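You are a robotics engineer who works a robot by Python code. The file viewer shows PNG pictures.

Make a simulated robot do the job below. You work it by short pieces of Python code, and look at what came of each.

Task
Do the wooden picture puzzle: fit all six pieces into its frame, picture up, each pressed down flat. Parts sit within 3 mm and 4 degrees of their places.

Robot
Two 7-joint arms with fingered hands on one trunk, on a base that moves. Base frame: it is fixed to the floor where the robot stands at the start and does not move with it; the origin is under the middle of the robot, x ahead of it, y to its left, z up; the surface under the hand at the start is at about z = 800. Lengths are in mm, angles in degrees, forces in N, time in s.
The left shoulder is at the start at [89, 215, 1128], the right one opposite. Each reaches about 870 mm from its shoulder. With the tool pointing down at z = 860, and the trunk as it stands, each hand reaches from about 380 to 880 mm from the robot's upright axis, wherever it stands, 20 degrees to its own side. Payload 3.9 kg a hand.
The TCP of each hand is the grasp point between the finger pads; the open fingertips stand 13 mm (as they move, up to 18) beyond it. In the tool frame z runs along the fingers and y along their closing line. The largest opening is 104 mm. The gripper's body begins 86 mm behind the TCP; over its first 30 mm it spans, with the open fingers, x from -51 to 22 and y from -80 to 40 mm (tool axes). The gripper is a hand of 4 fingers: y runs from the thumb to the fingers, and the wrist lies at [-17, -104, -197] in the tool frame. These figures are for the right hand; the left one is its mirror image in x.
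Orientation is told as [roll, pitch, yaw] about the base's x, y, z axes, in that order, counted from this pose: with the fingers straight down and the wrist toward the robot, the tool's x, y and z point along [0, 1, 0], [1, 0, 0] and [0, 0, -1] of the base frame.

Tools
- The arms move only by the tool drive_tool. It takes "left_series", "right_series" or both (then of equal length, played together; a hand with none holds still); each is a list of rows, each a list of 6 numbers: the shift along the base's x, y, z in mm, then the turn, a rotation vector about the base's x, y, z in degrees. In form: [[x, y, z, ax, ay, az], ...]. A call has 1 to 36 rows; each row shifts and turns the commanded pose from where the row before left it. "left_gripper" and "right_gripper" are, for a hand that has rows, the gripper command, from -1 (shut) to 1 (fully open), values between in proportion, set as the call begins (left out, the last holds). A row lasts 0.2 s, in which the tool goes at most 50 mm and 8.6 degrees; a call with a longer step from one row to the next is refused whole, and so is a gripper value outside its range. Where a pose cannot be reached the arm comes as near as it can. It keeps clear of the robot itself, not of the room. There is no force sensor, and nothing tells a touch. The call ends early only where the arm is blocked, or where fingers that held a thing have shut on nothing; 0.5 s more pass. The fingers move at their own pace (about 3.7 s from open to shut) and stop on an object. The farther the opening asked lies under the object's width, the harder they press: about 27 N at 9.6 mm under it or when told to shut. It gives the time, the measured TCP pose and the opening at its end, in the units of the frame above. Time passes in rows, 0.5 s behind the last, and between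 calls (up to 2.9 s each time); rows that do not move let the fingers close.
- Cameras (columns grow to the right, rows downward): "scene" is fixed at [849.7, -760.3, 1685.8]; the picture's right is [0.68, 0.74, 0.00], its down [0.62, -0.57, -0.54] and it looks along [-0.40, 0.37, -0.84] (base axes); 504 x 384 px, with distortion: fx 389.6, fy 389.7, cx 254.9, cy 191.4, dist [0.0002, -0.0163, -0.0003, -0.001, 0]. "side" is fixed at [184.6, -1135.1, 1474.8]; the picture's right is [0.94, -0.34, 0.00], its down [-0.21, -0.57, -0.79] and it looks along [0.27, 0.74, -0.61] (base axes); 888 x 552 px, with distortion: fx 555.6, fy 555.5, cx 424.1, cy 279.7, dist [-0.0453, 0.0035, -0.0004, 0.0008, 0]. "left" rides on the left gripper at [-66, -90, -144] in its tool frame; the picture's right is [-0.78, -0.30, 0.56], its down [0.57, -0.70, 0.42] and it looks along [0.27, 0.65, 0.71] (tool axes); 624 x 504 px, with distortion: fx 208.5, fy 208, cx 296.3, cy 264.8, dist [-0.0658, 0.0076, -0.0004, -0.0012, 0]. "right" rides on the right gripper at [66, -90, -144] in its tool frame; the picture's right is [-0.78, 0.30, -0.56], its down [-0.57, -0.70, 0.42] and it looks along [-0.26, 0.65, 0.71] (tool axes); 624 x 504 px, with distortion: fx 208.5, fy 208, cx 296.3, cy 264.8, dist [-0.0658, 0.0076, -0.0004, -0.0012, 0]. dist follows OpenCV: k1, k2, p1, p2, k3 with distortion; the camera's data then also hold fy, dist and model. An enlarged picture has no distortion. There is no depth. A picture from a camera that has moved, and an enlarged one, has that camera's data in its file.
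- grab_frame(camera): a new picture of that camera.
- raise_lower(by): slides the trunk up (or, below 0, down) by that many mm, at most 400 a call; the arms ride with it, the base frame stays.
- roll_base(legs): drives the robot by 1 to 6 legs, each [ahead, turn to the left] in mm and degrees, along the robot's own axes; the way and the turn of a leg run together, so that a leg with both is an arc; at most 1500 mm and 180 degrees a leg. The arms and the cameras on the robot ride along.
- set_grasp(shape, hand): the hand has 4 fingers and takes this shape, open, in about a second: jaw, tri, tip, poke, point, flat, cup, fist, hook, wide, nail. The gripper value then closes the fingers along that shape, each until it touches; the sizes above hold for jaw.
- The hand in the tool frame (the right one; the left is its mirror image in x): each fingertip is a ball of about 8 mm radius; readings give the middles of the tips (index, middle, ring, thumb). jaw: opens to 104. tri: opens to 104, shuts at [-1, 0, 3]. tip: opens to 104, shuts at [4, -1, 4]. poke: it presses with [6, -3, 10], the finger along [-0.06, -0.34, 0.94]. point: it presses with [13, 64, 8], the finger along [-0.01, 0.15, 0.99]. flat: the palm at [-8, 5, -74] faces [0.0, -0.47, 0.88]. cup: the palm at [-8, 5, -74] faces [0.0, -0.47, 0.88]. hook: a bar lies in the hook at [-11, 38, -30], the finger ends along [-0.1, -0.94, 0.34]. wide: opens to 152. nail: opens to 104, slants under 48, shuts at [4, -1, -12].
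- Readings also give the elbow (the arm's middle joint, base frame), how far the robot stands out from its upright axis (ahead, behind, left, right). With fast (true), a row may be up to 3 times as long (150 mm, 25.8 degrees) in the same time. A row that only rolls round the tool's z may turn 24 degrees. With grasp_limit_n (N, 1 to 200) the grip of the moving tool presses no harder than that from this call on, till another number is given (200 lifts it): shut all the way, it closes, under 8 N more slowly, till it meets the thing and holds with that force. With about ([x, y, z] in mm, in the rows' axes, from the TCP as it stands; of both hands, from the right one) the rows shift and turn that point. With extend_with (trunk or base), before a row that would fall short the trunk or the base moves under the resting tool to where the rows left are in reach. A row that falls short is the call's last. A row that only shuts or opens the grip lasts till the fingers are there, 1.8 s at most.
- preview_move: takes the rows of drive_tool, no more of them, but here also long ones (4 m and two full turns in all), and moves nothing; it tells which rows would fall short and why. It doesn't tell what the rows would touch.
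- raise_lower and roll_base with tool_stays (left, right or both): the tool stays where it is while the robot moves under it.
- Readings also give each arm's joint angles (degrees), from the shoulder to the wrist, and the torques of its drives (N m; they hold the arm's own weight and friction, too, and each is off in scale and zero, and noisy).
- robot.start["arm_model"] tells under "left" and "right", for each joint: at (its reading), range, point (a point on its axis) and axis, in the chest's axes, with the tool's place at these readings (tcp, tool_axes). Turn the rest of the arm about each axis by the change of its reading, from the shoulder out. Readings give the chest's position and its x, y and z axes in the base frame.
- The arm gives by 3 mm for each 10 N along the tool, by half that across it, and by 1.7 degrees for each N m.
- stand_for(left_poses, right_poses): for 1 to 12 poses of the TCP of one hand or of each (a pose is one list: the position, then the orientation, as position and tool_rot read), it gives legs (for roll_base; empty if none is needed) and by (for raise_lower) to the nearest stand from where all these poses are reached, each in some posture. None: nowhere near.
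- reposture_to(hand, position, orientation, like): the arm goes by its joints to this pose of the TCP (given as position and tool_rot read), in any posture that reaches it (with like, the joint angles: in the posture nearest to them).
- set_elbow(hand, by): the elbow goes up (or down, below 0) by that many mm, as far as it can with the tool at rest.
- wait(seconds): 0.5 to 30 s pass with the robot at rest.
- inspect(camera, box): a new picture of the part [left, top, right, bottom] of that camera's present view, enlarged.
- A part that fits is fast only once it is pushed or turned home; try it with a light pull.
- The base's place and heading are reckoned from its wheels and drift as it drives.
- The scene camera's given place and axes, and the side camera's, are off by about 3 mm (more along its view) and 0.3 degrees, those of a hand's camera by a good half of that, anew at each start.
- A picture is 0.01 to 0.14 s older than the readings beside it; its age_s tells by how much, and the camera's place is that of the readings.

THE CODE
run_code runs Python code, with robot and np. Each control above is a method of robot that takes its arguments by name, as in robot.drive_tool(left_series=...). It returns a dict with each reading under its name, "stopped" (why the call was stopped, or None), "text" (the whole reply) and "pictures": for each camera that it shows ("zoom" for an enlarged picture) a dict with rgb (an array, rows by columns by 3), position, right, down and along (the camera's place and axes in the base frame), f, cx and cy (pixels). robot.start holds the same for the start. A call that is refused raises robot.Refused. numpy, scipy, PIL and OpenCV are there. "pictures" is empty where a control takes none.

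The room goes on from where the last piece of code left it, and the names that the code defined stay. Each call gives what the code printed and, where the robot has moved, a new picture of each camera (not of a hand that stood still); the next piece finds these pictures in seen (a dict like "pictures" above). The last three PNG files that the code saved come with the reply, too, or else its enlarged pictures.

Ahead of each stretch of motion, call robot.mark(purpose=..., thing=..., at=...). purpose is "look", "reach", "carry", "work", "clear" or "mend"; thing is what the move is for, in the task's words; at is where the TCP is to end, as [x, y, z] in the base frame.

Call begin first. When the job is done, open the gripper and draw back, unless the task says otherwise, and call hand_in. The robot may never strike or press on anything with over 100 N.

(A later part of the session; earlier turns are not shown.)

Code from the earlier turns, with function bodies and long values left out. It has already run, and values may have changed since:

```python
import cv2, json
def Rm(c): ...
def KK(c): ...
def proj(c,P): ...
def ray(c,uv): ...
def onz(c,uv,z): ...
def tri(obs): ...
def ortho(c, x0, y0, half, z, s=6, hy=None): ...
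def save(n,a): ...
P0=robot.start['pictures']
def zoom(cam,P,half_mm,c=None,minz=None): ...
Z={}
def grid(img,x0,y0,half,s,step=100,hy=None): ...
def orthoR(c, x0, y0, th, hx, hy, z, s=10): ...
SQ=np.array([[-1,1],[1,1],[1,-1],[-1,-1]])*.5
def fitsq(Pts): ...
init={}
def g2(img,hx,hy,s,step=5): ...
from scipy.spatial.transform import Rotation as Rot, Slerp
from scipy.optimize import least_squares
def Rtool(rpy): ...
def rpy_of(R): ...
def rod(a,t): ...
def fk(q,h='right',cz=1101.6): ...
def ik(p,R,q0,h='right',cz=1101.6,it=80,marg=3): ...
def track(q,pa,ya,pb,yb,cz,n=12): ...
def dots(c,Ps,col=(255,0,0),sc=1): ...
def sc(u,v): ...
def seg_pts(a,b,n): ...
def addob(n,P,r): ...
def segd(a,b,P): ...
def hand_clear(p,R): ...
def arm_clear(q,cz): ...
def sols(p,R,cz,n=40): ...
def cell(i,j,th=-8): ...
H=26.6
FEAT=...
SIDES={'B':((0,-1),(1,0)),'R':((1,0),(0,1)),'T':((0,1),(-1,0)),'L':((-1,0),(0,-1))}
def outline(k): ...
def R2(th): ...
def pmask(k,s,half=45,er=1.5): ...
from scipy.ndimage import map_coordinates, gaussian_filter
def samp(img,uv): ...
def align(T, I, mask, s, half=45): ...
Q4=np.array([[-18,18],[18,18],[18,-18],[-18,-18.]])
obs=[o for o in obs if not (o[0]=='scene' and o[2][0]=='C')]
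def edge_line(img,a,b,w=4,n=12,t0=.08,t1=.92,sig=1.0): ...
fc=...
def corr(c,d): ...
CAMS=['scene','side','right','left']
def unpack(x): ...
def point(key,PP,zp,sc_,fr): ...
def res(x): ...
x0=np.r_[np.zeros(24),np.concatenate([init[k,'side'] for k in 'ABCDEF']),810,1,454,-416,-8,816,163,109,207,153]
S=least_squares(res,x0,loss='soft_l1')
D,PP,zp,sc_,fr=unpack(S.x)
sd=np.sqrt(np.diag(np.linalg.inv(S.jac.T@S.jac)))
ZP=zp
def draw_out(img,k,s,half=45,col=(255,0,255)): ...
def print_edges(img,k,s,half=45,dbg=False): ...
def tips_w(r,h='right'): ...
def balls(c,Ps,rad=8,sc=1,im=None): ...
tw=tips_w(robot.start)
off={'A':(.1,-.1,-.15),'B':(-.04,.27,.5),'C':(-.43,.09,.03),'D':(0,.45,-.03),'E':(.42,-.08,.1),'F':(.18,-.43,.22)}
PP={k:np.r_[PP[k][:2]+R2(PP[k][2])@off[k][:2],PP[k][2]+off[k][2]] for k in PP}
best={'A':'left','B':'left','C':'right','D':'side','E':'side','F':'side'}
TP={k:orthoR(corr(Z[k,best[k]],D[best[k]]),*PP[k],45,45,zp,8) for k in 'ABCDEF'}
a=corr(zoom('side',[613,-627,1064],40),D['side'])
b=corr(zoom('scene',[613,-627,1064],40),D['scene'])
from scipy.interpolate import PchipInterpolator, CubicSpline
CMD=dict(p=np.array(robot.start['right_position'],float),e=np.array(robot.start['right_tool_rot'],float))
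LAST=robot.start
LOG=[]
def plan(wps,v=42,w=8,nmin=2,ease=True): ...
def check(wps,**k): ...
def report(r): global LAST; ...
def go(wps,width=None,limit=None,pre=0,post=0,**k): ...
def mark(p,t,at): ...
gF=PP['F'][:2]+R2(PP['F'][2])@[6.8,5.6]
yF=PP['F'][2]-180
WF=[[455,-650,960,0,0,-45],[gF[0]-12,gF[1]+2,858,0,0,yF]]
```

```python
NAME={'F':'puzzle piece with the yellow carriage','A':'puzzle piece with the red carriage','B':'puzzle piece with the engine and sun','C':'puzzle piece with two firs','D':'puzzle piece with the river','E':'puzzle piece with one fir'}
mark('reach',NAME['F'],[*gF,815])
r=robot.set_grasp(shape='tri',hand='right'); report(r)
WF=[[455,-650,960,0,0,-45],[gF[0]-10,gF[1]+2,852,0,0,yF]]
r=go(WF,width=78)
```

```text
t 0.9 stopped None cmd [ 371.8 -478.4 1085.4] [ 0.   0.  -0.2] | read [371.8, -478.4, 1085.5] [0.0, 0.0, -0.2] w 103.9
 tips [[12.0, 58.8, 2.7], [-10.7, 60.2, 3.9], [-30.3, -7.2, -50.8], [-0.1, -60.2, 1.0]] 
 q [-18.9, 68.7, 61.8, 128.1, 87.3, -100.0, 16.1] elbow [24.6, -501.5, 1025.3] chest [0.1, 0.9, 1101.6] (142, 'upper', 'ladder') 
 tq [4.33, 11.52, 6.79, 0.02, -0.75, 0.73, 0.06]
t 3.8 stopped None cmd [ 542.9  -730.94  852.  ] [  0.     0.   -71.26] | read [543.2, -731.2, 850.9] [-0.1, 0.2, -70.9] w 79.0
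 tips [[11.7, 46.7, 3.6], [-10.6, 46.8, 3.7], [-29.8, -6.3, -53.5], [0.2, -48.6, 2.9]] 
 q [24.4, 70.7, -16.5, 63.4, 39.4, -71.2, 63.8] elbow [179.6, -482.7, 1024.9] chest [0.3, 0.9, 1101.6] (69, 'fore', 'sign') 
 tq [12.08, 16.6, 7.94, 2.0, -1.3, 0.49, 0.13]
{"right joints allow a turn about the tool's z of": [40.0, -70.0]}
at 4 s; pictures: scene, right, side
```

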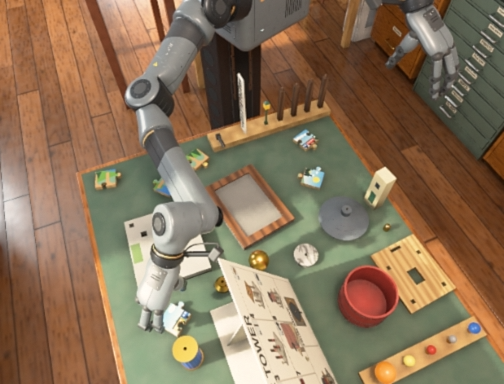

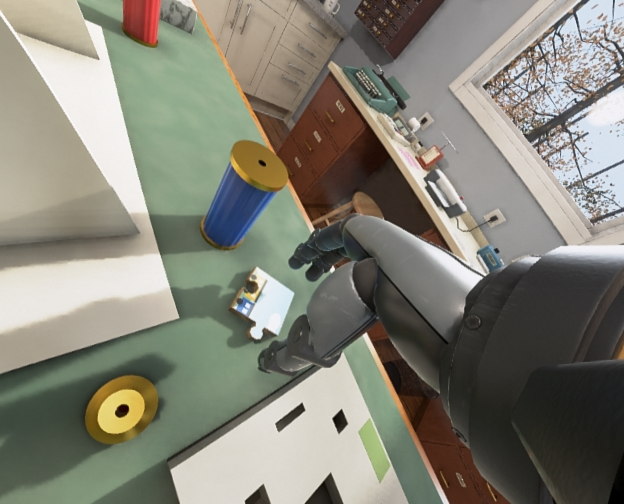

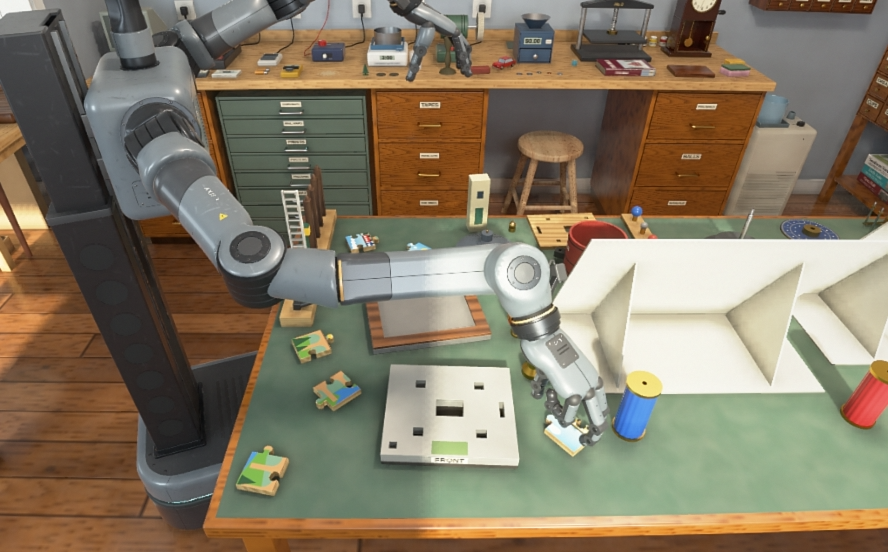

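```python
# hand camera correction kept in the camera's own axes
Rc0=Rm(P0['right']); HD=np.r_[Rc0@D['right'][:3],Rc0@D['right'][3:]]
def fixc(cam,c):
    if cam=='right':
        R=Rm(c); return corr(c,np.r_[R.T@HD[:3],R.T@HD[3:]])
    return corr(c,D[cam])
def shot(cam,P,half=45):
    c=robot.grab_frame(camera=cam)['pictures'][cam] if cam=='right' else P0[cam]
    raw=zoom(cam,P,half,c); z=fixc(cam,raw); z['raw']=raw; z['cam']=cam; return z
def P6(k): return np.r_[PP[k][:2],ZP,0,0,PP[k][2]]
def Rp(x): return Rot.from_euler('xyz',x[3:6],degrees=True).as_matrix()
def pw(x,U): U=np.atleast_2d(U); U=np.c_[U,np.zeros(len(U))] if U.shape[1]==2 else U; return U@Rp(x).T+x[:3]
def view(c,x,s=8,half=45):
    n=int(2*half*s); g=(np.arange(n)+.5)/s; VV,UU=np.meshgrid(half-g,g-half,indexing='ij')
    uv=proj(c,pw(x,np.c_[UU.ravel(),VV.ravel()])).astype(np.float32)
    return cv2.remap(c['rgb'],uv[:,0].reshape(n,n),uv[:,1].reshape(n,n),cv2.INTER_CUBIC)
def fitpose(k,cs,x0,free=(0,1,2,5),sigs=(1.5,.7,.3),masks=None,verbose=True):
    s=8; half=45; x=np.array(x0,float); free=list(free); m0=pmask(k,s,er=1.0); ms=[m0.copy() if masks is None or masks[i] is None else m0&masks[i] for i in range(len(cs))]
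    for it,sg in enumerate(list(sigs)+[sigs[-1]]):
        data=[]
        for ci,c in enumerate(cs):
            V=view(c,x).astype(float); m=ms[ci]&(V.sum(2)>0)
            T=TP[k].astype(float)
            # hide what does not match (fingers)
            A=np.c_[T[m],np.ones(m.sum())]; w=np.ones(len(A),bool)
            grey=(V.max(2)-V.min(2)<.16*V.max(2)+6)&(V[...,1]<=V[...,2]+6)&(V.max(2)<150); grey=cv2.morphologyEx(grey.astype(np.uint8),cv2.MORPH_OPEN,np.ones((57,57),np.uint8))
            m=m&~(cv2.dilate(grey,np.ones((21,21),np.uint8))>0)
            if it>=2:
                A=np.c_[T[m],np.ones(m.sum())][::7]; b=V[m][::7]; w=np.ones(len(A))
                for _ in range(6):
                    co=np.linalg.lstsq(A*w[:,None],b*w[:,None],rcond=None)[0]; w=1/np.sqrt(1+(np.linalg.norm(A@co-b,axis=1)/10)**2)
                bad=(np.linalg.norm(T@co[:3]+co[3]-V,axis=2)>45)|~m0; bad=cv2.morphologyEx(bad.astype(np.uint8),cv2.MORPH_OPEN,np.ones((13,13),np.uint8))&m0
                m=m&~(cv2.dilate(bad.astype(np.uint8),np.ones((17,17),np.uint8))>0)
            mm=cv2.distanceTransform(m.astype(np.uint8),cv2.DIST_L2,3)>sg*s*1.2
            rr,cc=np.nonzero(mm[::3,::3]); rr=rr*3; cc=cc*3; U=np.c_[(cc+.5)/s-half,half-(rr+.5)/s]
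            if len(U)<200: continue
            Tb=gaussian_filter(T,(sg*s,sg*s,0))[rr,cc]; Vb=gaussian_filter(V,(sg*s,sg*s,0)); L=Tb.mean(1,keepdims=True)/255
            A=np.c_[Tb,Tb**2/255,np.ones(len(U)),U,U*L,U**2*L/25,U[:,:1]*U[:,1:]*L/25]
            data.append((c,U,A,np.linalg.pinv(A),Vb,m))
        xr=x.copy(); Rr=Rp(xr)
        def f(y):
            xx=xr.copy(); xx[free]+=y-10; out=[]
            for c,U,A,Pi,Vb,m in data:
                o=(c['position']-xr[:3])@Rr; d=(pw(xx,U)-c['position'])@Rr; W=o[:2]-d[:,:2]*(o[2]/d[:,2:3])
                v=samp(Vb,np.c_[(W[:,0]+half)*s-.5,(half-W[:,1])*s-.5]); out.append((v-A@(Pi@v)).ravel())
            return np.concatenate(out)
        r=least_squares(f,np.full(len(free),10.),diff_step=3e-3,loss='soft_l1',f_scale=6,max_nfev=15); x[free]+=r.x-10
    if verbose: print(k,[c.get('cam') for c in cs],x.round(2),'rms',round(float(np.sqrt(np.mean(r.fun**2))),1),'seen',[round(d[5].sum()/m0.sum(),2) for d in data])
    return x
def show(k,cs,x,name='a.png'): save(name,np.hstack([draw_out(view(c,x),k,8) for c in cs]))
CAL=[]
h=shot('right',P6('F')[:3],55); s1=shot('scene',P6('F')[:3]+[0,0,20],60); s2=shot('side',P6('F')[:3]+[0,0,20],60)
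x=fitpose('F',[h],P6('F'),free=(0,1,5)); x2=fitpose('F',[h],x); x3=fitpose('F',[h],x2,free=range(6))
CAL.append(('F',h['raw'],proj(h,pw(x3,Q4))))
tw=tips_w(LAST)[[0,1,3]]
save('a.png',np.hstack([draw_out(view(h,x),'F',8),np.pad(balls(h,tw),((0,720-503),(0,0),(0,0)))]))
save('b.png',np.hstack([balls(s2,tw),balls(s1,tw,sc=1.5)[:549]]))
```

```text
F ['right'] [ 560.1  -741.79  809.07    0.      0.    108.61] rms 2.5 seen [np.float64(0.82)]
F ['right'] [ 560.21 -740.99  810.53    0.      0.    108.62] rms 2.2 seen [np.float64(0.83)]
F ['right'] [ 560.23 -740.93  810.57   -0.31   -0.03  108.65] rms 2.2 seen [np.float64(0.83)]
at 4 s; pictures: a.png, b.png
```

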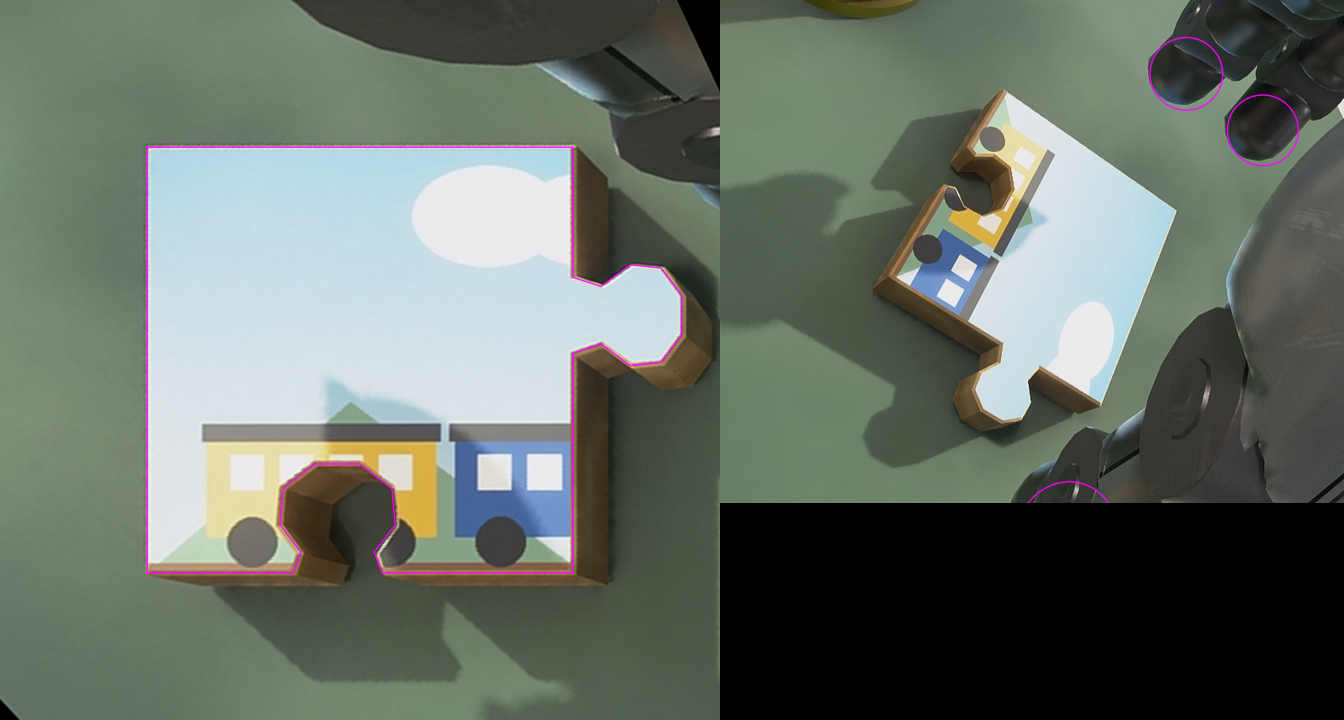

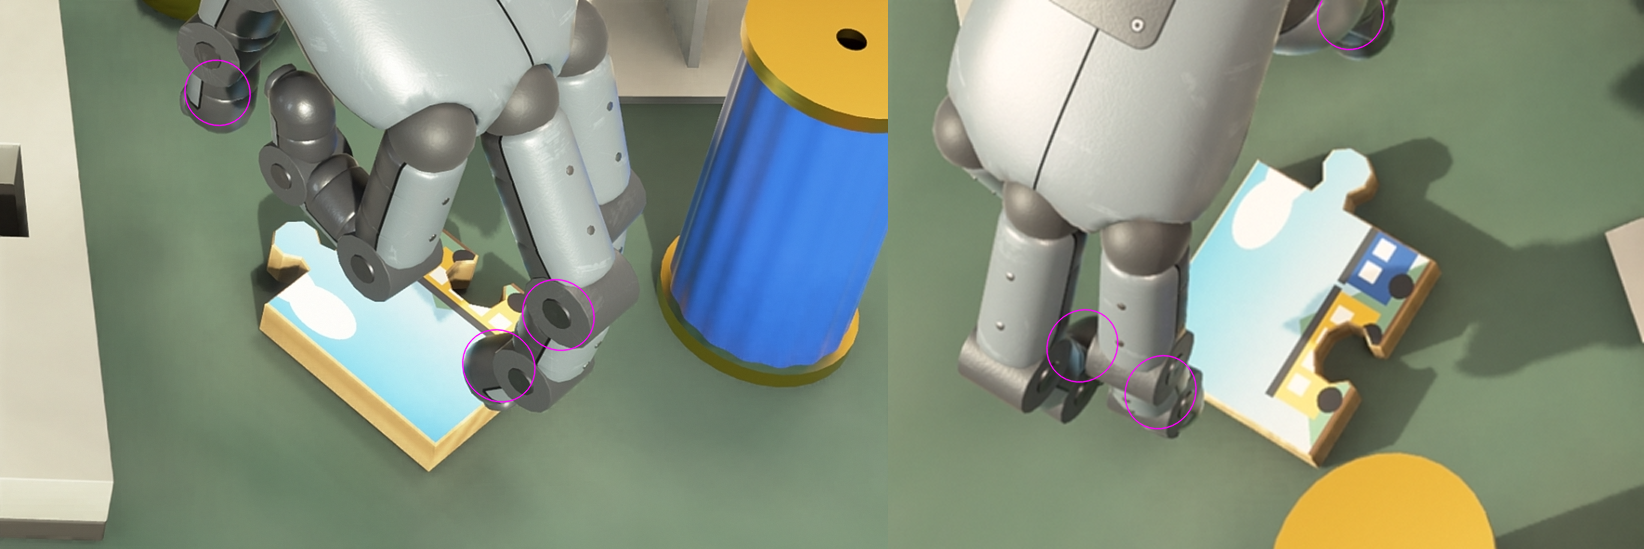

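```python
xF=np.array([560.2,-740.5,810.4,0,0,108.6])
g=pw(xF,[5.9,5.6])[0]; print(g)
r=go([[g[0]-1,g[1]+.3,830,0,0,-71.6],[g[0]-.3,g[1]+.3,813.8,0,0,-71.6]],v=14)
h=shot('right',xF[:3],55)
x=fitpose('F',[h],xF); x3=fitpose('F',[h],x,free=range(6))
def intool(x,r=None):
    r=r or LAST; R=Rtool(r['right_tool_rot']); return R.T@(x[:3]-r['right_position']), R.T@Rp(x)
def tips_in(x): return (tips_w(LAST)[[0,1,3]]-x[:3])@Rp(x)
print(tips_in(x))
CAL.append(('F',h['raw'],proj(h,pw(x3,Q4))))
s1=shot('scene',xF[:3]+[0,0,10],60); s2=shot('side',xF[:3]+[0,0,10],60)
tw=tips_w(LAST)[[0,1,3]]
save('a.png',np.hstack([draw_out(view(h,x),'F',8),np.pad(balls(h,tw),((0,720-503),(0,0),(0,0)))]))
save('b.png',np.hstack([balls(s2,tw),balls(s1,tw,sc=1.5)[:549]]))
```

```text
[ 553.01 -736.69  810.4 ]
t 5.2 stopped None cmd [ 552.71 -736.39  813.8 ] [  0.    0.  -71.6] | read [553.0, -736.4, 812.6] [-0.1, 0.2, -71.4] w 79.0
 tips [[11.7, 46.7, 3.6], [-10.6, 46.8, 3.7], [-29.8, -6.3, -53.5], [0.2, -48.6, 2.9]] 
 q [28.4, 66.0, -20.3, 55.2, 36.7, -66.4, 63.4] elbow [201.7, -471.0, 1013.5] chest [0.2, 1.0, 1101.6] (68, 'fore', 'sign') 
 tq [12.88, 15.15, 6.66, 2.09, -1.05, 0.46, 0.13]
{"right joints allow a turn about the tool's z of": [30.0, -60.0]}
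F ['right'] [ 550.66 -792.26  742.08    0.      0.    108.72] rms 3.7 seen [np.float64(0.6)]
F ['right'] [ 538.38 -861.62  650.88   -0.19   10.59  112.72] rms 2.7 seen [np.float64(0.68)]
[[  5.44 -31.74  66.73]
 [  5.39  -9.44  66.67]
 [100.76 -20.43  67.79]]
at 5 s; pictures: scene, right, side, a.png, b.png
```

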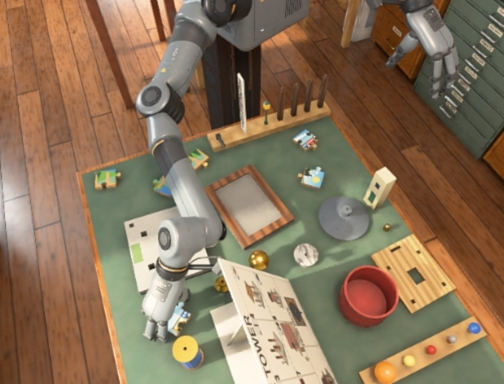

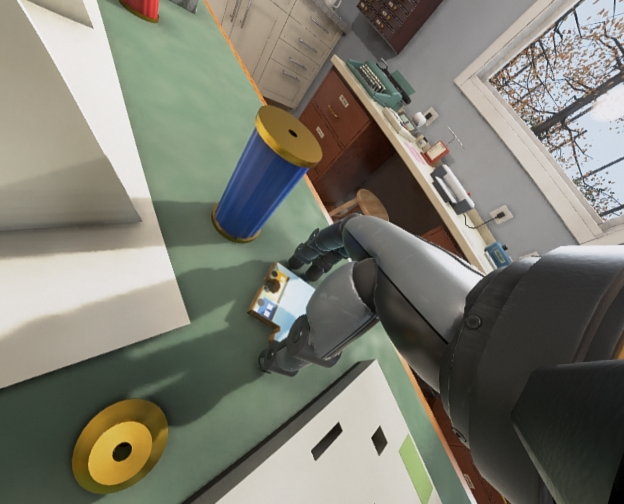

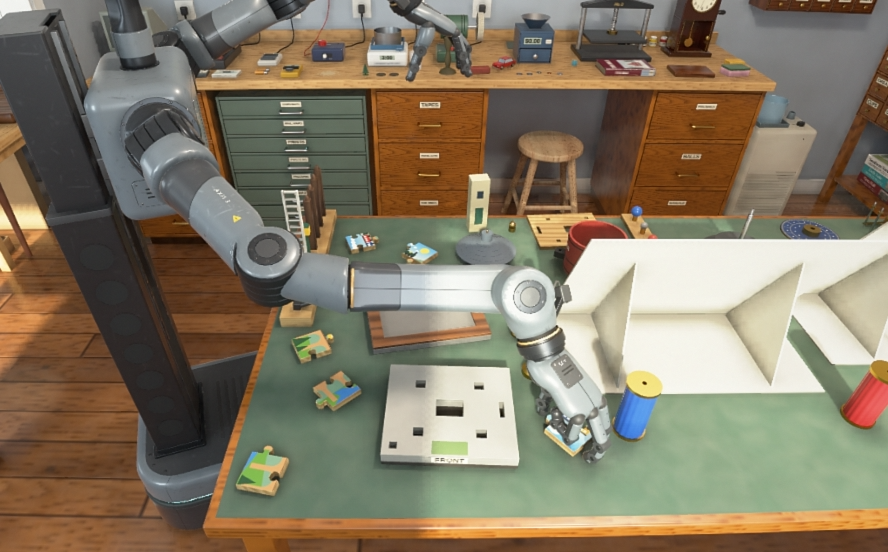

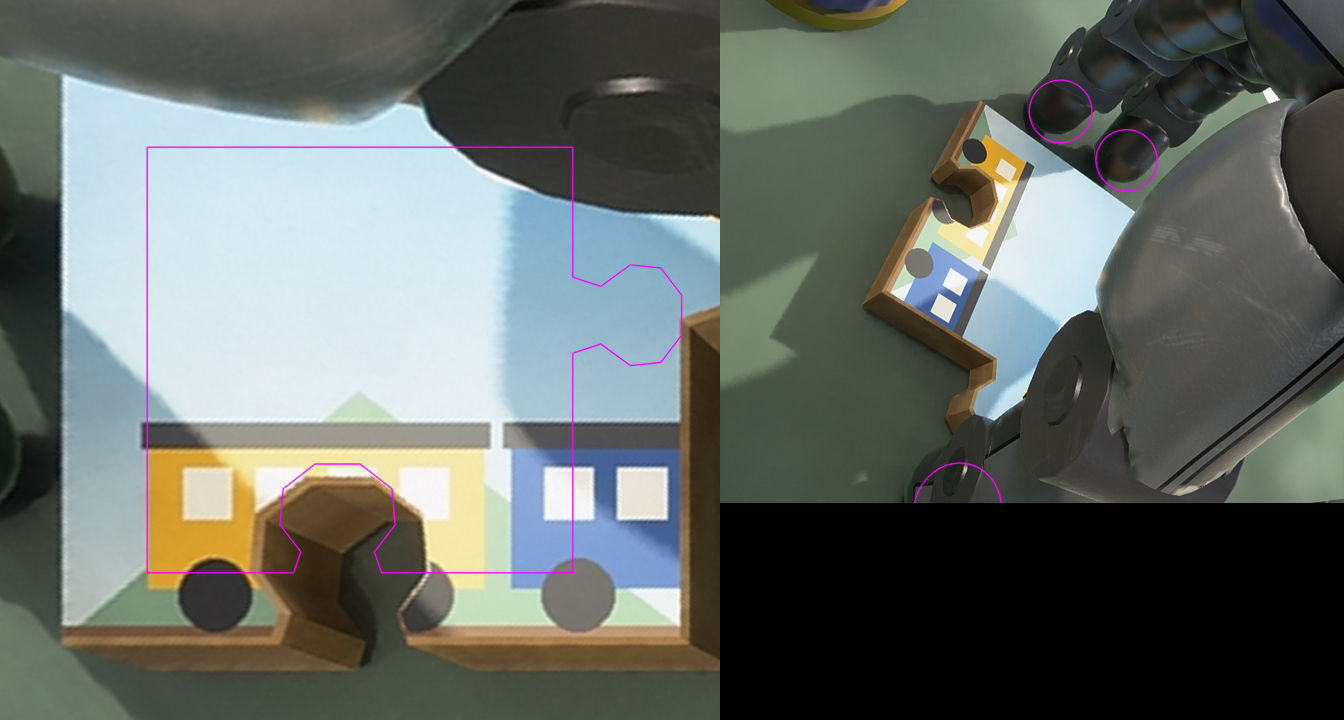

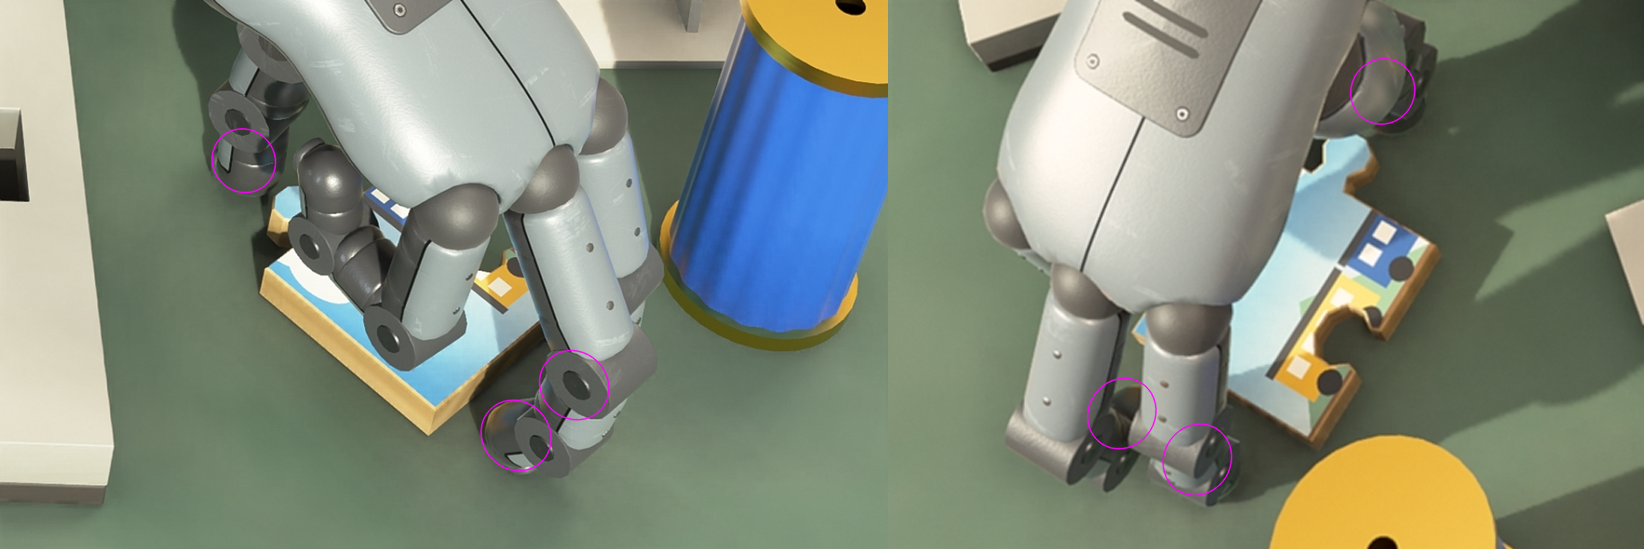

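```python
CAL.pop()
def peak(g,ds):
    i=g.argmax(1); i=np.clip(i,1,g.shape[1]-2); r=np.arange(len(g)); a,b,c=g[r,i-1],g[r,i],g[r,i+1]
    return ds[i]+(ds[1]-ds[0])*np.clip(.5*(a-c)/(a-2*b+c-1e-9),-1,1),b,i
def make_edges(k,T,s=8,half=45):
    T=T.astype(float); gx=gaussian_filter(T,(2,2,0),order=(0,1,0)); gy=gaussian_filter(T,(2,2,0),order=(1,0,0))
    xx,yy,xy=[gaussian_filter(a.sum(2),2) for a in (gx*gx,gy*gy,gx*gy)]
    an=.5*np.arctan2(2*xy,xx-yy); coh=np.sqrt((xx-yy)**2+4*xy**2)/(xx+yy+1e-9); mag=np.sqrt((gx*gx+gy*gy).sum(2))
    rr,cc=np.nonzero(pmask(k,s,er=1.9)&(mag>5)&(coh>.88)); n=np.c_[np.cos(an[rr,cc]),np.sin(an[rr,cc])]; p=np.c_[cc,rr].astype(float)
    ds=np.arange(-3,3.1,.5); g=np.stack([map_coordinates(mag,[(p+d*n)[:,1],(p+d*n)[:,0]],order=3) for d in ds],1); d,_,_=peak(g,ds); ok=np.abs(d)<.6
    p=(p+d[:,None]*n)[ok]; n=n[ok]; _,ix=np.unique(np.round(p/4).astype(int),axis=0,return_index=True); p=p[ix]; n=n[ix]
    dc=np.log(samp(T,p+4*n)+15)-np.log(samp(T,p-4*n)+15)
    return dict(U=np.c_[(p[:,0]+.5)/s-half,half-(p[:,1]+.5)/s,np.zeros(len(p))],N=np.c_[n[:,0],-n[:,1],np.zeros(len(p))],dc=dc)
ED={k:make_edges(k,TP[k]) for k in TP}; print({k:len(v['U']) for k,v in ED.items()})
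def match(E,c,x,w):
    if 'log' not in c: c['log']=c['rgb'].astype(float)
    U,N=E['U'],E['N']; Tn=np.cross(N,[0,0,1.]); ds=np.arange(-w-.8,w+.81,.1); pr=0; al=E.get('al',(-.25,0,.25))
    for a in al:
        W=(U[:,None]+ds[None,:,None]*N[:,None]+a*Tn[:,None]).reshape(-1,3); uv=proj(c,pw(x,W)); pr=pr+samp(c['log'],uv).reshape(len(U),len(ds),3)/len(al)
    uv=uv.reshape(len(U),len(ds),2); Hh,Ww=c['rgb'].shape[:2]; ins=((uv>1)&(uv<[Ww-2,Hh-2])).all((1,2))
    g=gaussian_filter(pr,(0,1.8,0),order=(0,1,0)); nd=np.linalg.norm(E['dc'],axis=1); e=E['dc']/nd[:,None]
    sc=np.einsum('ijk,ik->ij',g,e)*np.exp(-.5*(ds/(2*w+2))**2); sc[:,np.abs(ds)>w+.01]=-1e3
    d,b,i=peak(sc,ds); r=np.arange(len(U)); dc=np.log(pr[r,np.minimum(i+5,len(ds)-1)]+15)-np.log(pr[r,np.maximum(i-5,0)]+15); m=np.linalg.norm(dc,axis=1)+1e-9
    ok=ins&(np.abs(d)<w-.12)&((dc*e).sum(1)/m>E.get('cos',.85))&(m>.35*nd)&(m<2.8*nd)
    return ok,d
def fitpose(k,cs,x0,free=(0,1,2,5),ws=(3,1.5,.8,.6),verbose=True,prior=None):
    x=np.array(x0,float); free=list(free); E=ED[k]; x00=x.copy()
    for it,w in enumerate(ws):
        data=[]
        for c in cs:
            Ec=E(c,x) if callable(E) else E
            ok,d=match(Ec,c,x,w); U=Ec['U'][ok];N=Ec['N'][ok]; data.append((c,U,N,pw(x,U+d[ok,None]*N)-c['position']))
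        fr_=[j for j in free if j in (0,1,5)] if (it==0 and w>1.6) else free; xr=x.copy()
        def f(y,split=False):
            xx=xr.copy(); xx[fr_]+=y; R=Rp(xx); out=[]
            for c,U,N,Dr in data:
                o=(c['position']-xx[:3])@R; d=Dr@R; W=o+d*((U[:,2:3]-o[2])/d[:,2:3]); out.append(((W-U)*N).sum(1))
            return out if split else np.concatenate(out+[(xx-x00)*(.02 if prior is None else .08/np.array(prior))])
        r=least_squares(f,np.zeros(len(fr_)),loss='soft_l1',f_scale=.1); r=least_squares(f,r.x,loss='cauchy',f_scale=.1*max(1,w)); x[fr_]+=r.x
    rs=f(r.x,True); global FITD; FITD=(data,rs)
    if verbose: print(k,[c.get('cam') for c in cs],x.round(2),'med',[round(float(np.median(np.abs(a))),3) if len(a) else None for a in rs],'n',[int((np.abs(a)<.2).sum()) for a in rs])
    return x
def overlay(k,c,x):
    im=draw_out(view(c,x),k,8)
    for u in ED[k]['U'][::2]: cv2.circle(im,(int(round((u[0]+45)*8-.5)),int(round((45-u[1])*8-.5))),1,(255,0,0),-1)
    return im
def show(k,cs,x,name='a.png'): save(name,np.hstack([overlay(k,c,x) for c in cs]))
x=fitpose('F',[h],xF); x3=fitpose('F',[h],x,free=range(6)); print(tips_in(x)); xF0=x3.copy()
CAL.append(('F',h['raw'],proj(h,pw(x,Q4))))
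xs=fitpose('F',[s1],P6('F'),free=(0,1,5)); xs=fitpose('F',[s2],P6('F'),free=(0,1,5))
show('F',[h],x)
```

```text
{'A': 833, 'B': 589, 'C': 616, 'D': 483, 'E': 550, 'F': 585}
F ['right'] [ 559.88 -740.22  811.37    0.      0.    108.65] med [0.013] n [417]
F ['right'] [ 559.88 -740.17  811.46    0.13   -0.06  108.62] med [0.012] n [417]
[[-40.88  -6.36  -2.55]
 [-40.96  15.94  -2.61]
 [ 54.43   5.06  -1.5 ]]
F ['scene'] [ 560.3  -737.56  809.07    0.      0.    108.71] med [0.018] n [460]
F ['side'] [ 560.33 -737.65  809.07    0.      0.    108.72] med [0.018] n [214]
at 5 s; pictures: a.png
```

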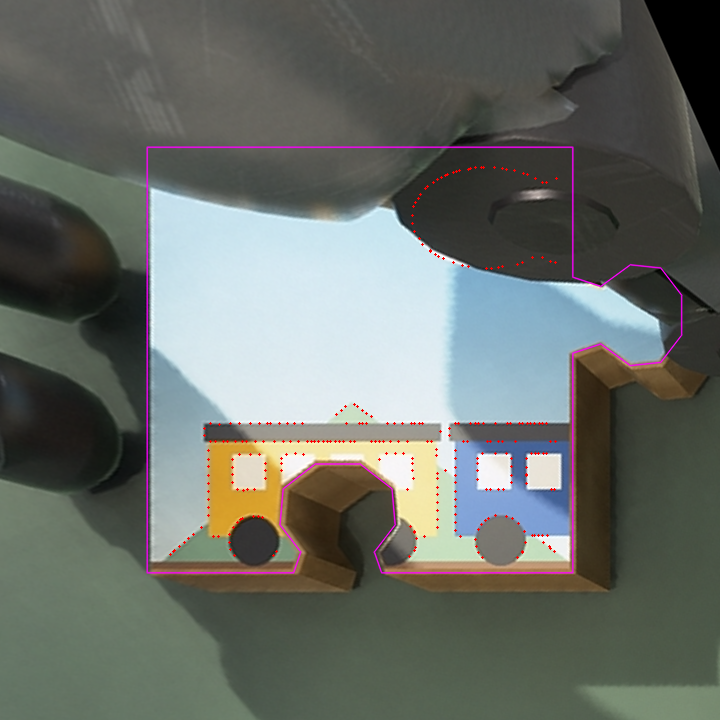

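```python
def grip(width,limit=None,n=1):
    kw={} if limit is None else dict(grasp_limit_n=limit)
    r=robot.drive_tool(right_series=[[0]*6]*n,right_gripper=float(np.clip(width/52-1,-1,1)),**kw); report(r); return r
r=grip(0,8)
h=shot('right',xF[:3],55)
x=fitpose('F',[h],xF0); x3=fitpose('F',[h],x,free=range(6)); print(tips_in(x3))
s1=shot('scene',xF[:3]+[0,0,10],60); s2=shot('side',xF[:3]+[0,0,10],60)
save('a.png',np.hstack([overlay('F',h,x3)[100:100+503],h['rgb'],s2['rgb'][:503,150:750]]))
```

```text
t 7.1 stopped None cmd [ 552.71 -736.39  813.8 ] [  0.    0.  -71.6] | read [553.0, -736.4, 812.4] [-0.1, 0.1, -71.4] w 63.1
 tips [[10.2, 38.9, 4.1], [-10.8, 38.7, 4.4], [-29.8, -6.5, -59.1], [-0.1, -39.0, 2.9]] 
 q [28.4, 66.0, -20.4, 55.2, 36.7, -66.4, 63.5] elbow [201.7, -471.0, 1013.5] chest [0.1, 1.0, 1101.6] (68, 'fore', 'sign') 
 tq [12.19, 15.33, 6.54, 2.1, -1.02, 0.36, 0.07]
{"right joints allow a turn about the tool's z of": [30.0, -60.0]}
F ['right'] [ 560.67 -743.06  811.41    0.13   -0.06  108.67] med [0.015] n [423]
F ['right'] [ 560.68 -742.97  811.45   -0.2    -0.09  108.7 ] med [0.011] n [422]
[[-30.22  -4.94  -3.2 ]
 [-29.99  16.06  -3.39]
 [ 47.69   5.22  -1.94]]
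at 7 s; pictures: scene, right, side, a.png
```

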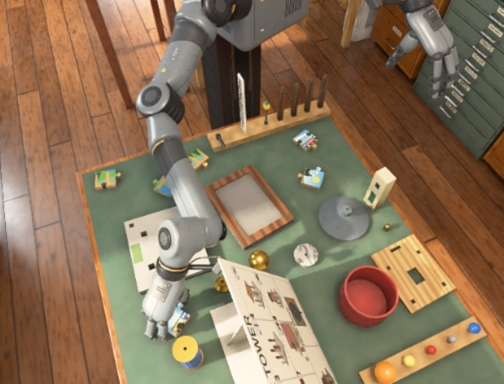

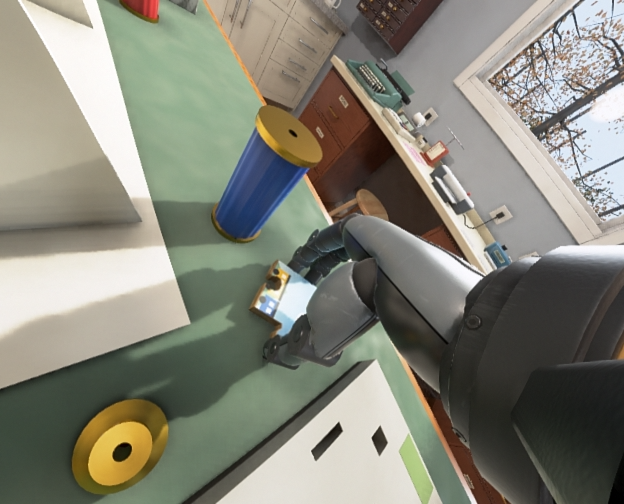

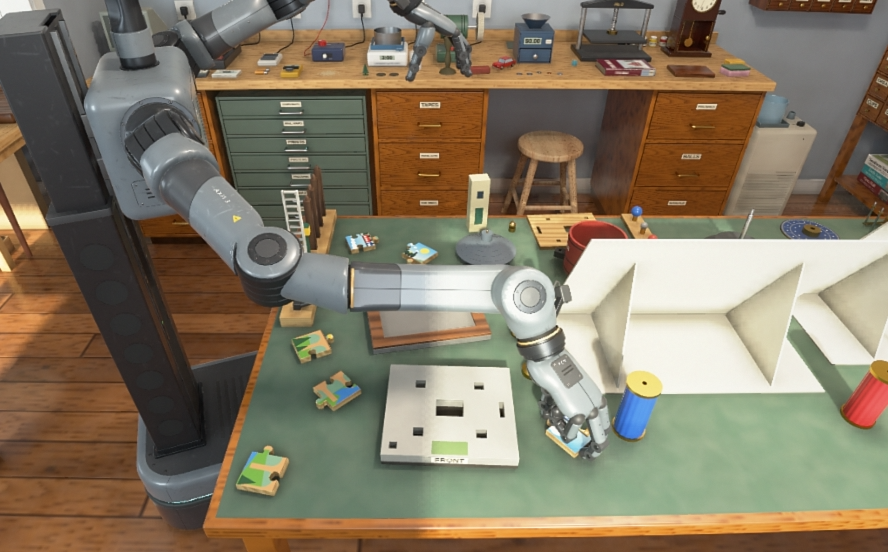

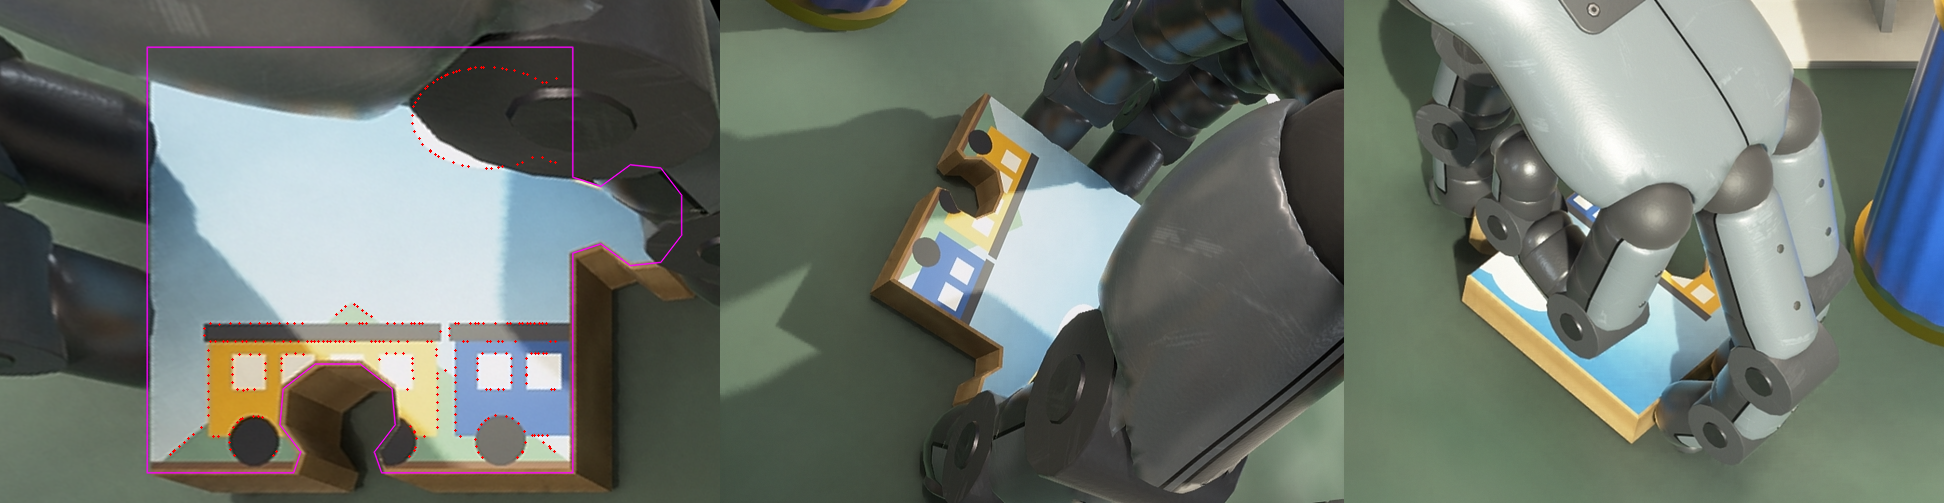

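```python
CELL={'F':(-54,27),'A':(0,27),'B':(54,27),'C':(-54,-27),'D':(0,-27),'E':(54,-27)}
FR=np.array([450.,-422.,815.3,0,0,170.3])
def target(k,fr,dz): return np.r_[pw(fr,[*CELL[k],dz])[0],fr[3:]]
def cmd_for(x,xt):
    # command that takes a held piece from its measured pose x to xt
    dR=Rp(xt)@Rp(x).T; p=np.array(LAST['right_position']); pn=xt[:3]+dR@(p-x[:3]); e=rpy_of(dR@Rtool(CMD['e']))
    e[2]=CMD['e'][2]+(e[2]-CMD['e'][2]+180)%360-180
    return np.r_[CMD['p']+pn-p,e]
def held(rel):
    R=Rtool(LAST['right_tool_rot']); return np.r_[LAST['right_position']+R@rel[0],Rot.from_matrix(R@rel[1]).as_euler('xyz',degrees=True)]
x=x3.copy(); x[3:5]=0; REL=intool(x3)
c=cmd_for(x,target('F',FR,22)); print(c)
W=[[550,-735,830,0,0,-71.6],[520,-700,865,0,0,-65],[480,-580,880,0,0,-35],[c[0]-2,c[1]-12,c[2]+16,0,0,c[5]-2],c]
check(W,v=35)
mark('carry',NAME['F'],c-[0,0,14,0,0,0])
r=go(W,v=35)
x=held(REL); h=shot('right',x[:3],50); x=fitpose('F',[h],x); x3=fitpose('F',[h],x,free=range(6)); print(tips_in(x3))
hf=shot('right',FR[:3],125); s1=shot('scene',FR[:3],125); s2=shot('side',FR[:3],95)
save('a.png',np.hstack([hf['rgb'],s2['rgb'][:503],np.pad(s1['rgb'],((0,120),(0,0),(0,0)))]))
```

```text
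[ 488.95 -461.34  839.65    0.      0.    -10.  ]
12 rows; hand (22, 'fing', 'ball') arm (67, 'fore', 'sign') ik 0.2 q [-23.  77.  11. 121.  53. -55.  39.] elbow [  34. -505. 1044.]
every row is in reach
right fingertips at the last pose, as now bent (base frame): [[530.0, -458.0, 835.0], [527.0, -478.0, 835.0], [478.0, -489.0, 898.0], [451.0, -454.0, 836.0]]
t 9.9 stopped None cmd [ 488.95 -461.34  839.65] [  0.   0. -10.] | read [490.4, -459.2, 839.0] [-0.2, -0.1, -9.8] w 62.8
 tips [[10.2, 38.9, 4.1], [-10.8, 38.7, 4.4], [-30.3, -4.7, -65.2], [-0.1, -39.0, 2.9]] 
 q [-21.6, 75.7, 10.1, 121.4, 51.5, -56.6, 38.7] elbow [36.0, -505.2, 1035.5] chest [0.3, 1.0, 1101.6] (142, 'upper', 'ladder') 
 tq [6.33, 10.06, 9.78, 1.57, -1.11, 0.76, 0.04]
{"right joints allow a turn about the tool's z of": [130.0, -200.0]}
F ['right'] [ 500.1  -456.84  835.97   -0.1     0.1   170.24] med [0.015] n [464]
F ['right'] [ 500.21 -456.92  835.87    0.21    0.23  170.24] med [0.013] n [463]
[[-29.63  -6.25  -1.04]
 [-29.41  14.75  -1.34]
 [ 48.28   3.99   0.34]]
at 10 s; pictures: scene, right, side
```

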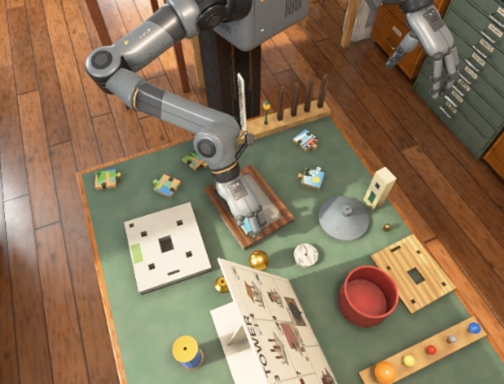

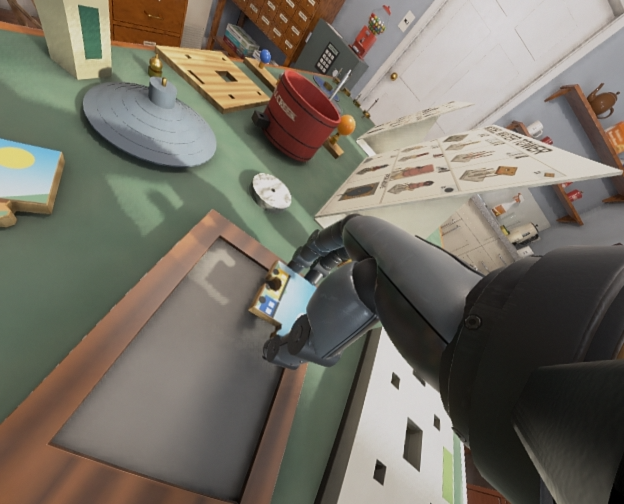

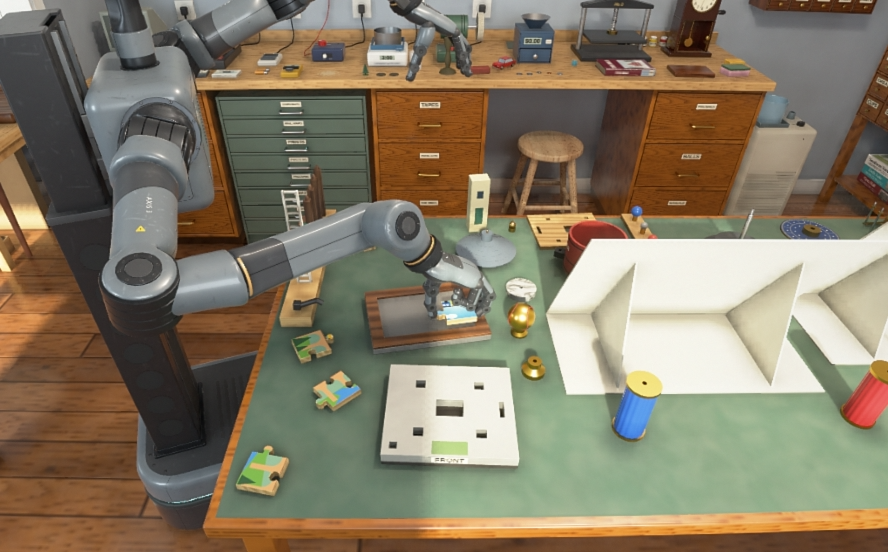

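```python
def camtool(c,r=None):
    r=r or LAST; R=Rtool(r['right_tool_rot']); return R.T@(c['position']-r['right_position']), Rot.from_matrix(R.T@Rm(c).T).as_euler('xyz',degrees=True)
print(camtool(P0['right'],robot.start)); print(camtool(CAL[0][1],LOG[1][1])); print(camtool(CAL[1][1],LOG[2][1])); print(camtool(h['raw'])); print(camtool(hf['raw'])); print(camtool(LAST['pictures']['right'])); print(camtool(seen['right']))
g=robot.grab_frame(camera='right'); print(g['text'])
print(LAST['text'])
save('a.png',np.hstack([hf['rgb'],s2['rgb'][:503],np.pad(s1['rgb'],((0,120),(0,0),(0,0)))]))
```

```text
(array([  66.59,  -88.63, -142.  ]), array([ 30.67,  33.9 , 158.8 ]))
(array([  65.61,  -89.23, -142.7 ]), array([ 30.77,  33.81, 159.22]))
(array([  66.73,  -90.12, -144.2 ]), array([ 30.86,  33.95, 159.18]))
(array([  65.25,  -89.15, -142.18]), array([ 30.87,  33.83, 159.2 ]))
(array([  65.25,  -89.15, -142.18]), array([ 30.87,  33.83, 159.2 ]))
Traceback (most recent call last):
  File "code21", line 4, in <module>
    print(camtool(P0['right'],robot.start)); print(camtool(CAL[0][1],LOG[1][1])); print(camtool(CAL[1][1],LOG[2][1])); print(camtool(h['raw'])); print(camtool(hf['raw'])); print(camtool(LAST['pictures']['right'])); print(camtool(seen['right']))
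                                                                                                                                                                                          ~~~~~~~~~~~~~~~~^^^^^^^^^
KeyError: 'right'
at 10 s; pictures: none, as the robot has not moved
```

View /workdir/runs/start0/a.png

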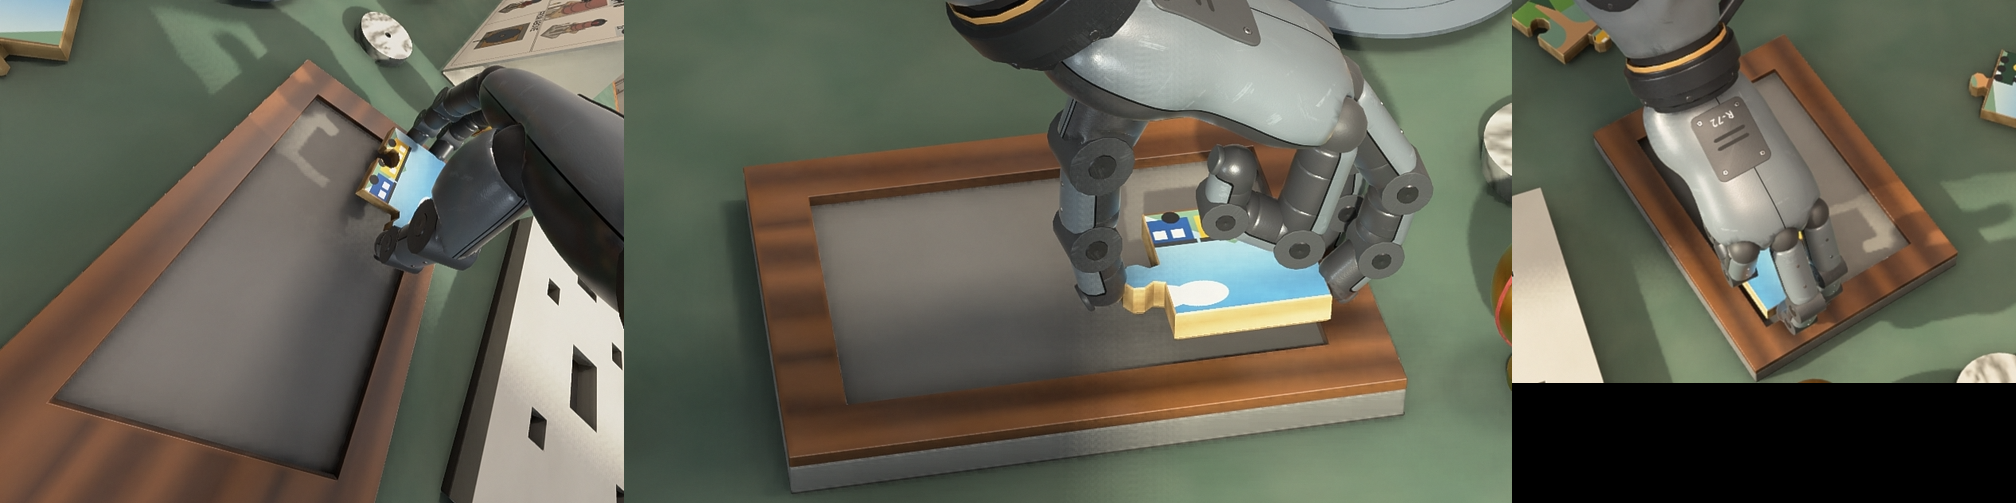

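```python
DIM=np.array([163.2,109.0,205.8,151.6])
def frame_pts(dim):
    U=[];N=[];ID=[]
    for j,(a,b) in enumerate([dim[:2]/2,dim[2:]/2]):
        for si,(n,hh,ll) in enumerate([((1,0),a,b),((-1,0),a,b),((0,1),b,a),((0,-1),b,a)]):
            n=np.array(n,float); t=np.array([-n[1],n[0]])
            for s in np.linspace(-1,1,[25,37][si>1])*(ll-4): U.append([*(n*hh+t*s),0]); N.append([*n,0]); ID.append(4*j+si)
    return np.array(U),np.array(N),np.array(ID)
def fmatch(c,x,w,dim):
    U,N,ID=frame_pts(dim); Tn=np.cross(N,[0,0,1.]); ds=np.arange(-w-2,w+2.01,.1); pr=0; im=c['rgb'].astype(float)
    for a in np.linspace(-1.5,1.5,7):
        uv=proj(c,pw(x,(U[:,None]+ds[None,:,None]*N[:,None]+a*Tn[:,None]).reshape(-1,3))); pr=pr+samp(im,uv).reshape(len(U),len(ds),3)/7
    uv=uv.reshape(len(U),len(ds),2); Hh,Ww=im.shape[:2]; ins=((uv>3)&(uv<[Ww-4,Hh-4])).all((1,2))&(pr.sum(2).min(1)>3)&((pw(x,U)-c['position'])@c['along']>10)
    sg=np.where(ID<4,1,-1); g=gaussian_filter(pr,(0,2,0),order=(0,1,0))*sg[:,None,None]
    sc=g[...,0]-.5*g[...,1]-.35*g[...,2]; sc[:,np.abs(ds)>w+.01]=-1e3
    d,b,i=peak(sc,ds); r=np.arange(len(U)); top=pr[r,np.clip(i+sg*12,0,len(ds)-1)]
    ok=ins&(np.abs(d)<w-.12)&(top[:,0]>1.2*top[:,1])&(top[:,1]>1.05*top[:,2])&(top[:,0]>60)&(b>.8)
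    return U[ok],N[ok],ID[ok],pw(x,U[ok]+d[ok,None]*N[ok])-c['position']
def fres(c,x,dim,N,ID,Dr):
    R=Rp(x); o=(c['position']-x[:3])@R; d=Dr@R; W=o-d*(o[2]/d[:,2:3]); return (W*N).sum(1)-dim[ID//2]/2
def fitframe(cs,x0,free=range(6),ws=(3,1.5,.8),use=None,verbose=True):
    x=np.array(x0,float); free=list(free); x00=x.copy()
    for w in ws:
        data=[(c,)+fmatch(c,x,w,DIM) for c in cs]; xr=x.copy()
        if use is not None: data=[(d[0],)+tuple(a[use(d[1],d[3])] for a in d[1:]) for d in data]
        def f(y):
            xx=xr.copy(); xx[free]+=y; return np.concatenate([fres(c,xx,DIM,N,ID,Dr) for c,U,N,ID,Dr in data]+[(xx-x00)*[.02,.02,.02,.3,.3,.1]])
        r=least_squares(f,np.zeros(len(free)),loss='soft_l1',f_scale=.1); r=least_squares(f,r.x,loss='cauchy',f_scale=.15*max(1,w)); x[free]+=r.x
    I=np.concatenate([d[3] for d in data]); e=r.fun[:-6]
    if verbose: print('frame',[c.get('cam') for c in cs],x.round(2),' '.join(f'{i}:{np.median(e[I==i]):.2f}({(I==i).sum()})' for i in range(8) if (I==i).any()))
    return x
FW=np.array([450.17,-420.25,813.45,0,0,170.32])
c0={cam:corr(Z['frame',cam],D[cam]) for cam in ['scene','side','right']}
for cam in c0: fitframe([c0[cam]],FW,free=(0,1,5))
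fitframe([s1],FW,free=(0,1,5)); fitframe([s2],FW,free=(0,1,5))
def hshots(boxes):
    out=[]
    for b in boxes:
        raw=robot.inspect(camera='right',box=b)['pictures']['zoom']; z=fixc('right',raw); z['raw']=raw; z['cam']='right'; out.append(z)
    return out
hs=hshots([[130,195,310,340],[0,320,200,481],[130,340,334,504]])
fh=fitframe(hs,FR)
save('a.png',np.hstack([a['rgb'][:500] for a in hs]))
```

```text
frame [None] [ 450.   -420.51  813.45    0.      0.    170.25] 0:0.21(25) 1:0.13(20) 2:0.03(37) 3:0.29(32) 4:0.53(23) 5:0.11(25) 6:0.20(37) 7:0.62(37)
frame [None] [ 450.17 -419.92  813.45    0.      0.    170.24] 0:0.09(25) 1:0.25(25) 2:0.24(37) 3:0.07(35) 4:0.16(25) 5:0.11(25) 6:0.37(34) 7:0.25(37)
frame [None] [ 450.14 -420.28  813.45    0.      0.    170.3 ] 0:0.19(25) 1:0.12(25) 2:0.06(37) 3:0.47(36) 4:0.17(21) 5:0.10(25) 6:0.03(34) 7:0.47(37)
frame ['scene'] [ 450.15 -420.36  813.45    0.      0.    170.24] 0:0.40(5) 1:-0.08(9) 2:0.09(33) 3:0.08(35) 4:0.56(5) 5:0.03(25) 6:0.51(35) 7:0.38(37)
frame ['side'] [ 450.05 -420.09  813.45    0.      0.    170.26] 0:-0.05(25) 1:0.39(9) 2:0.01(37) 3:0.34(27) 4:0.09(25) 5:0.30(8) 6:0.21(32) 7:0.50(23)
frame ['right', 'right', 'right'] [ 450.68 -420.87  815.15   -0.14   -0.13  170.3 ] 0:0.01(30) 1:0.10(11) 2:0.09(20) 3:0.06(41) 5:-0.04(18) 6:-0.11(18) 7:-0.06(28)
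at 10 s; pictures: a.png
```

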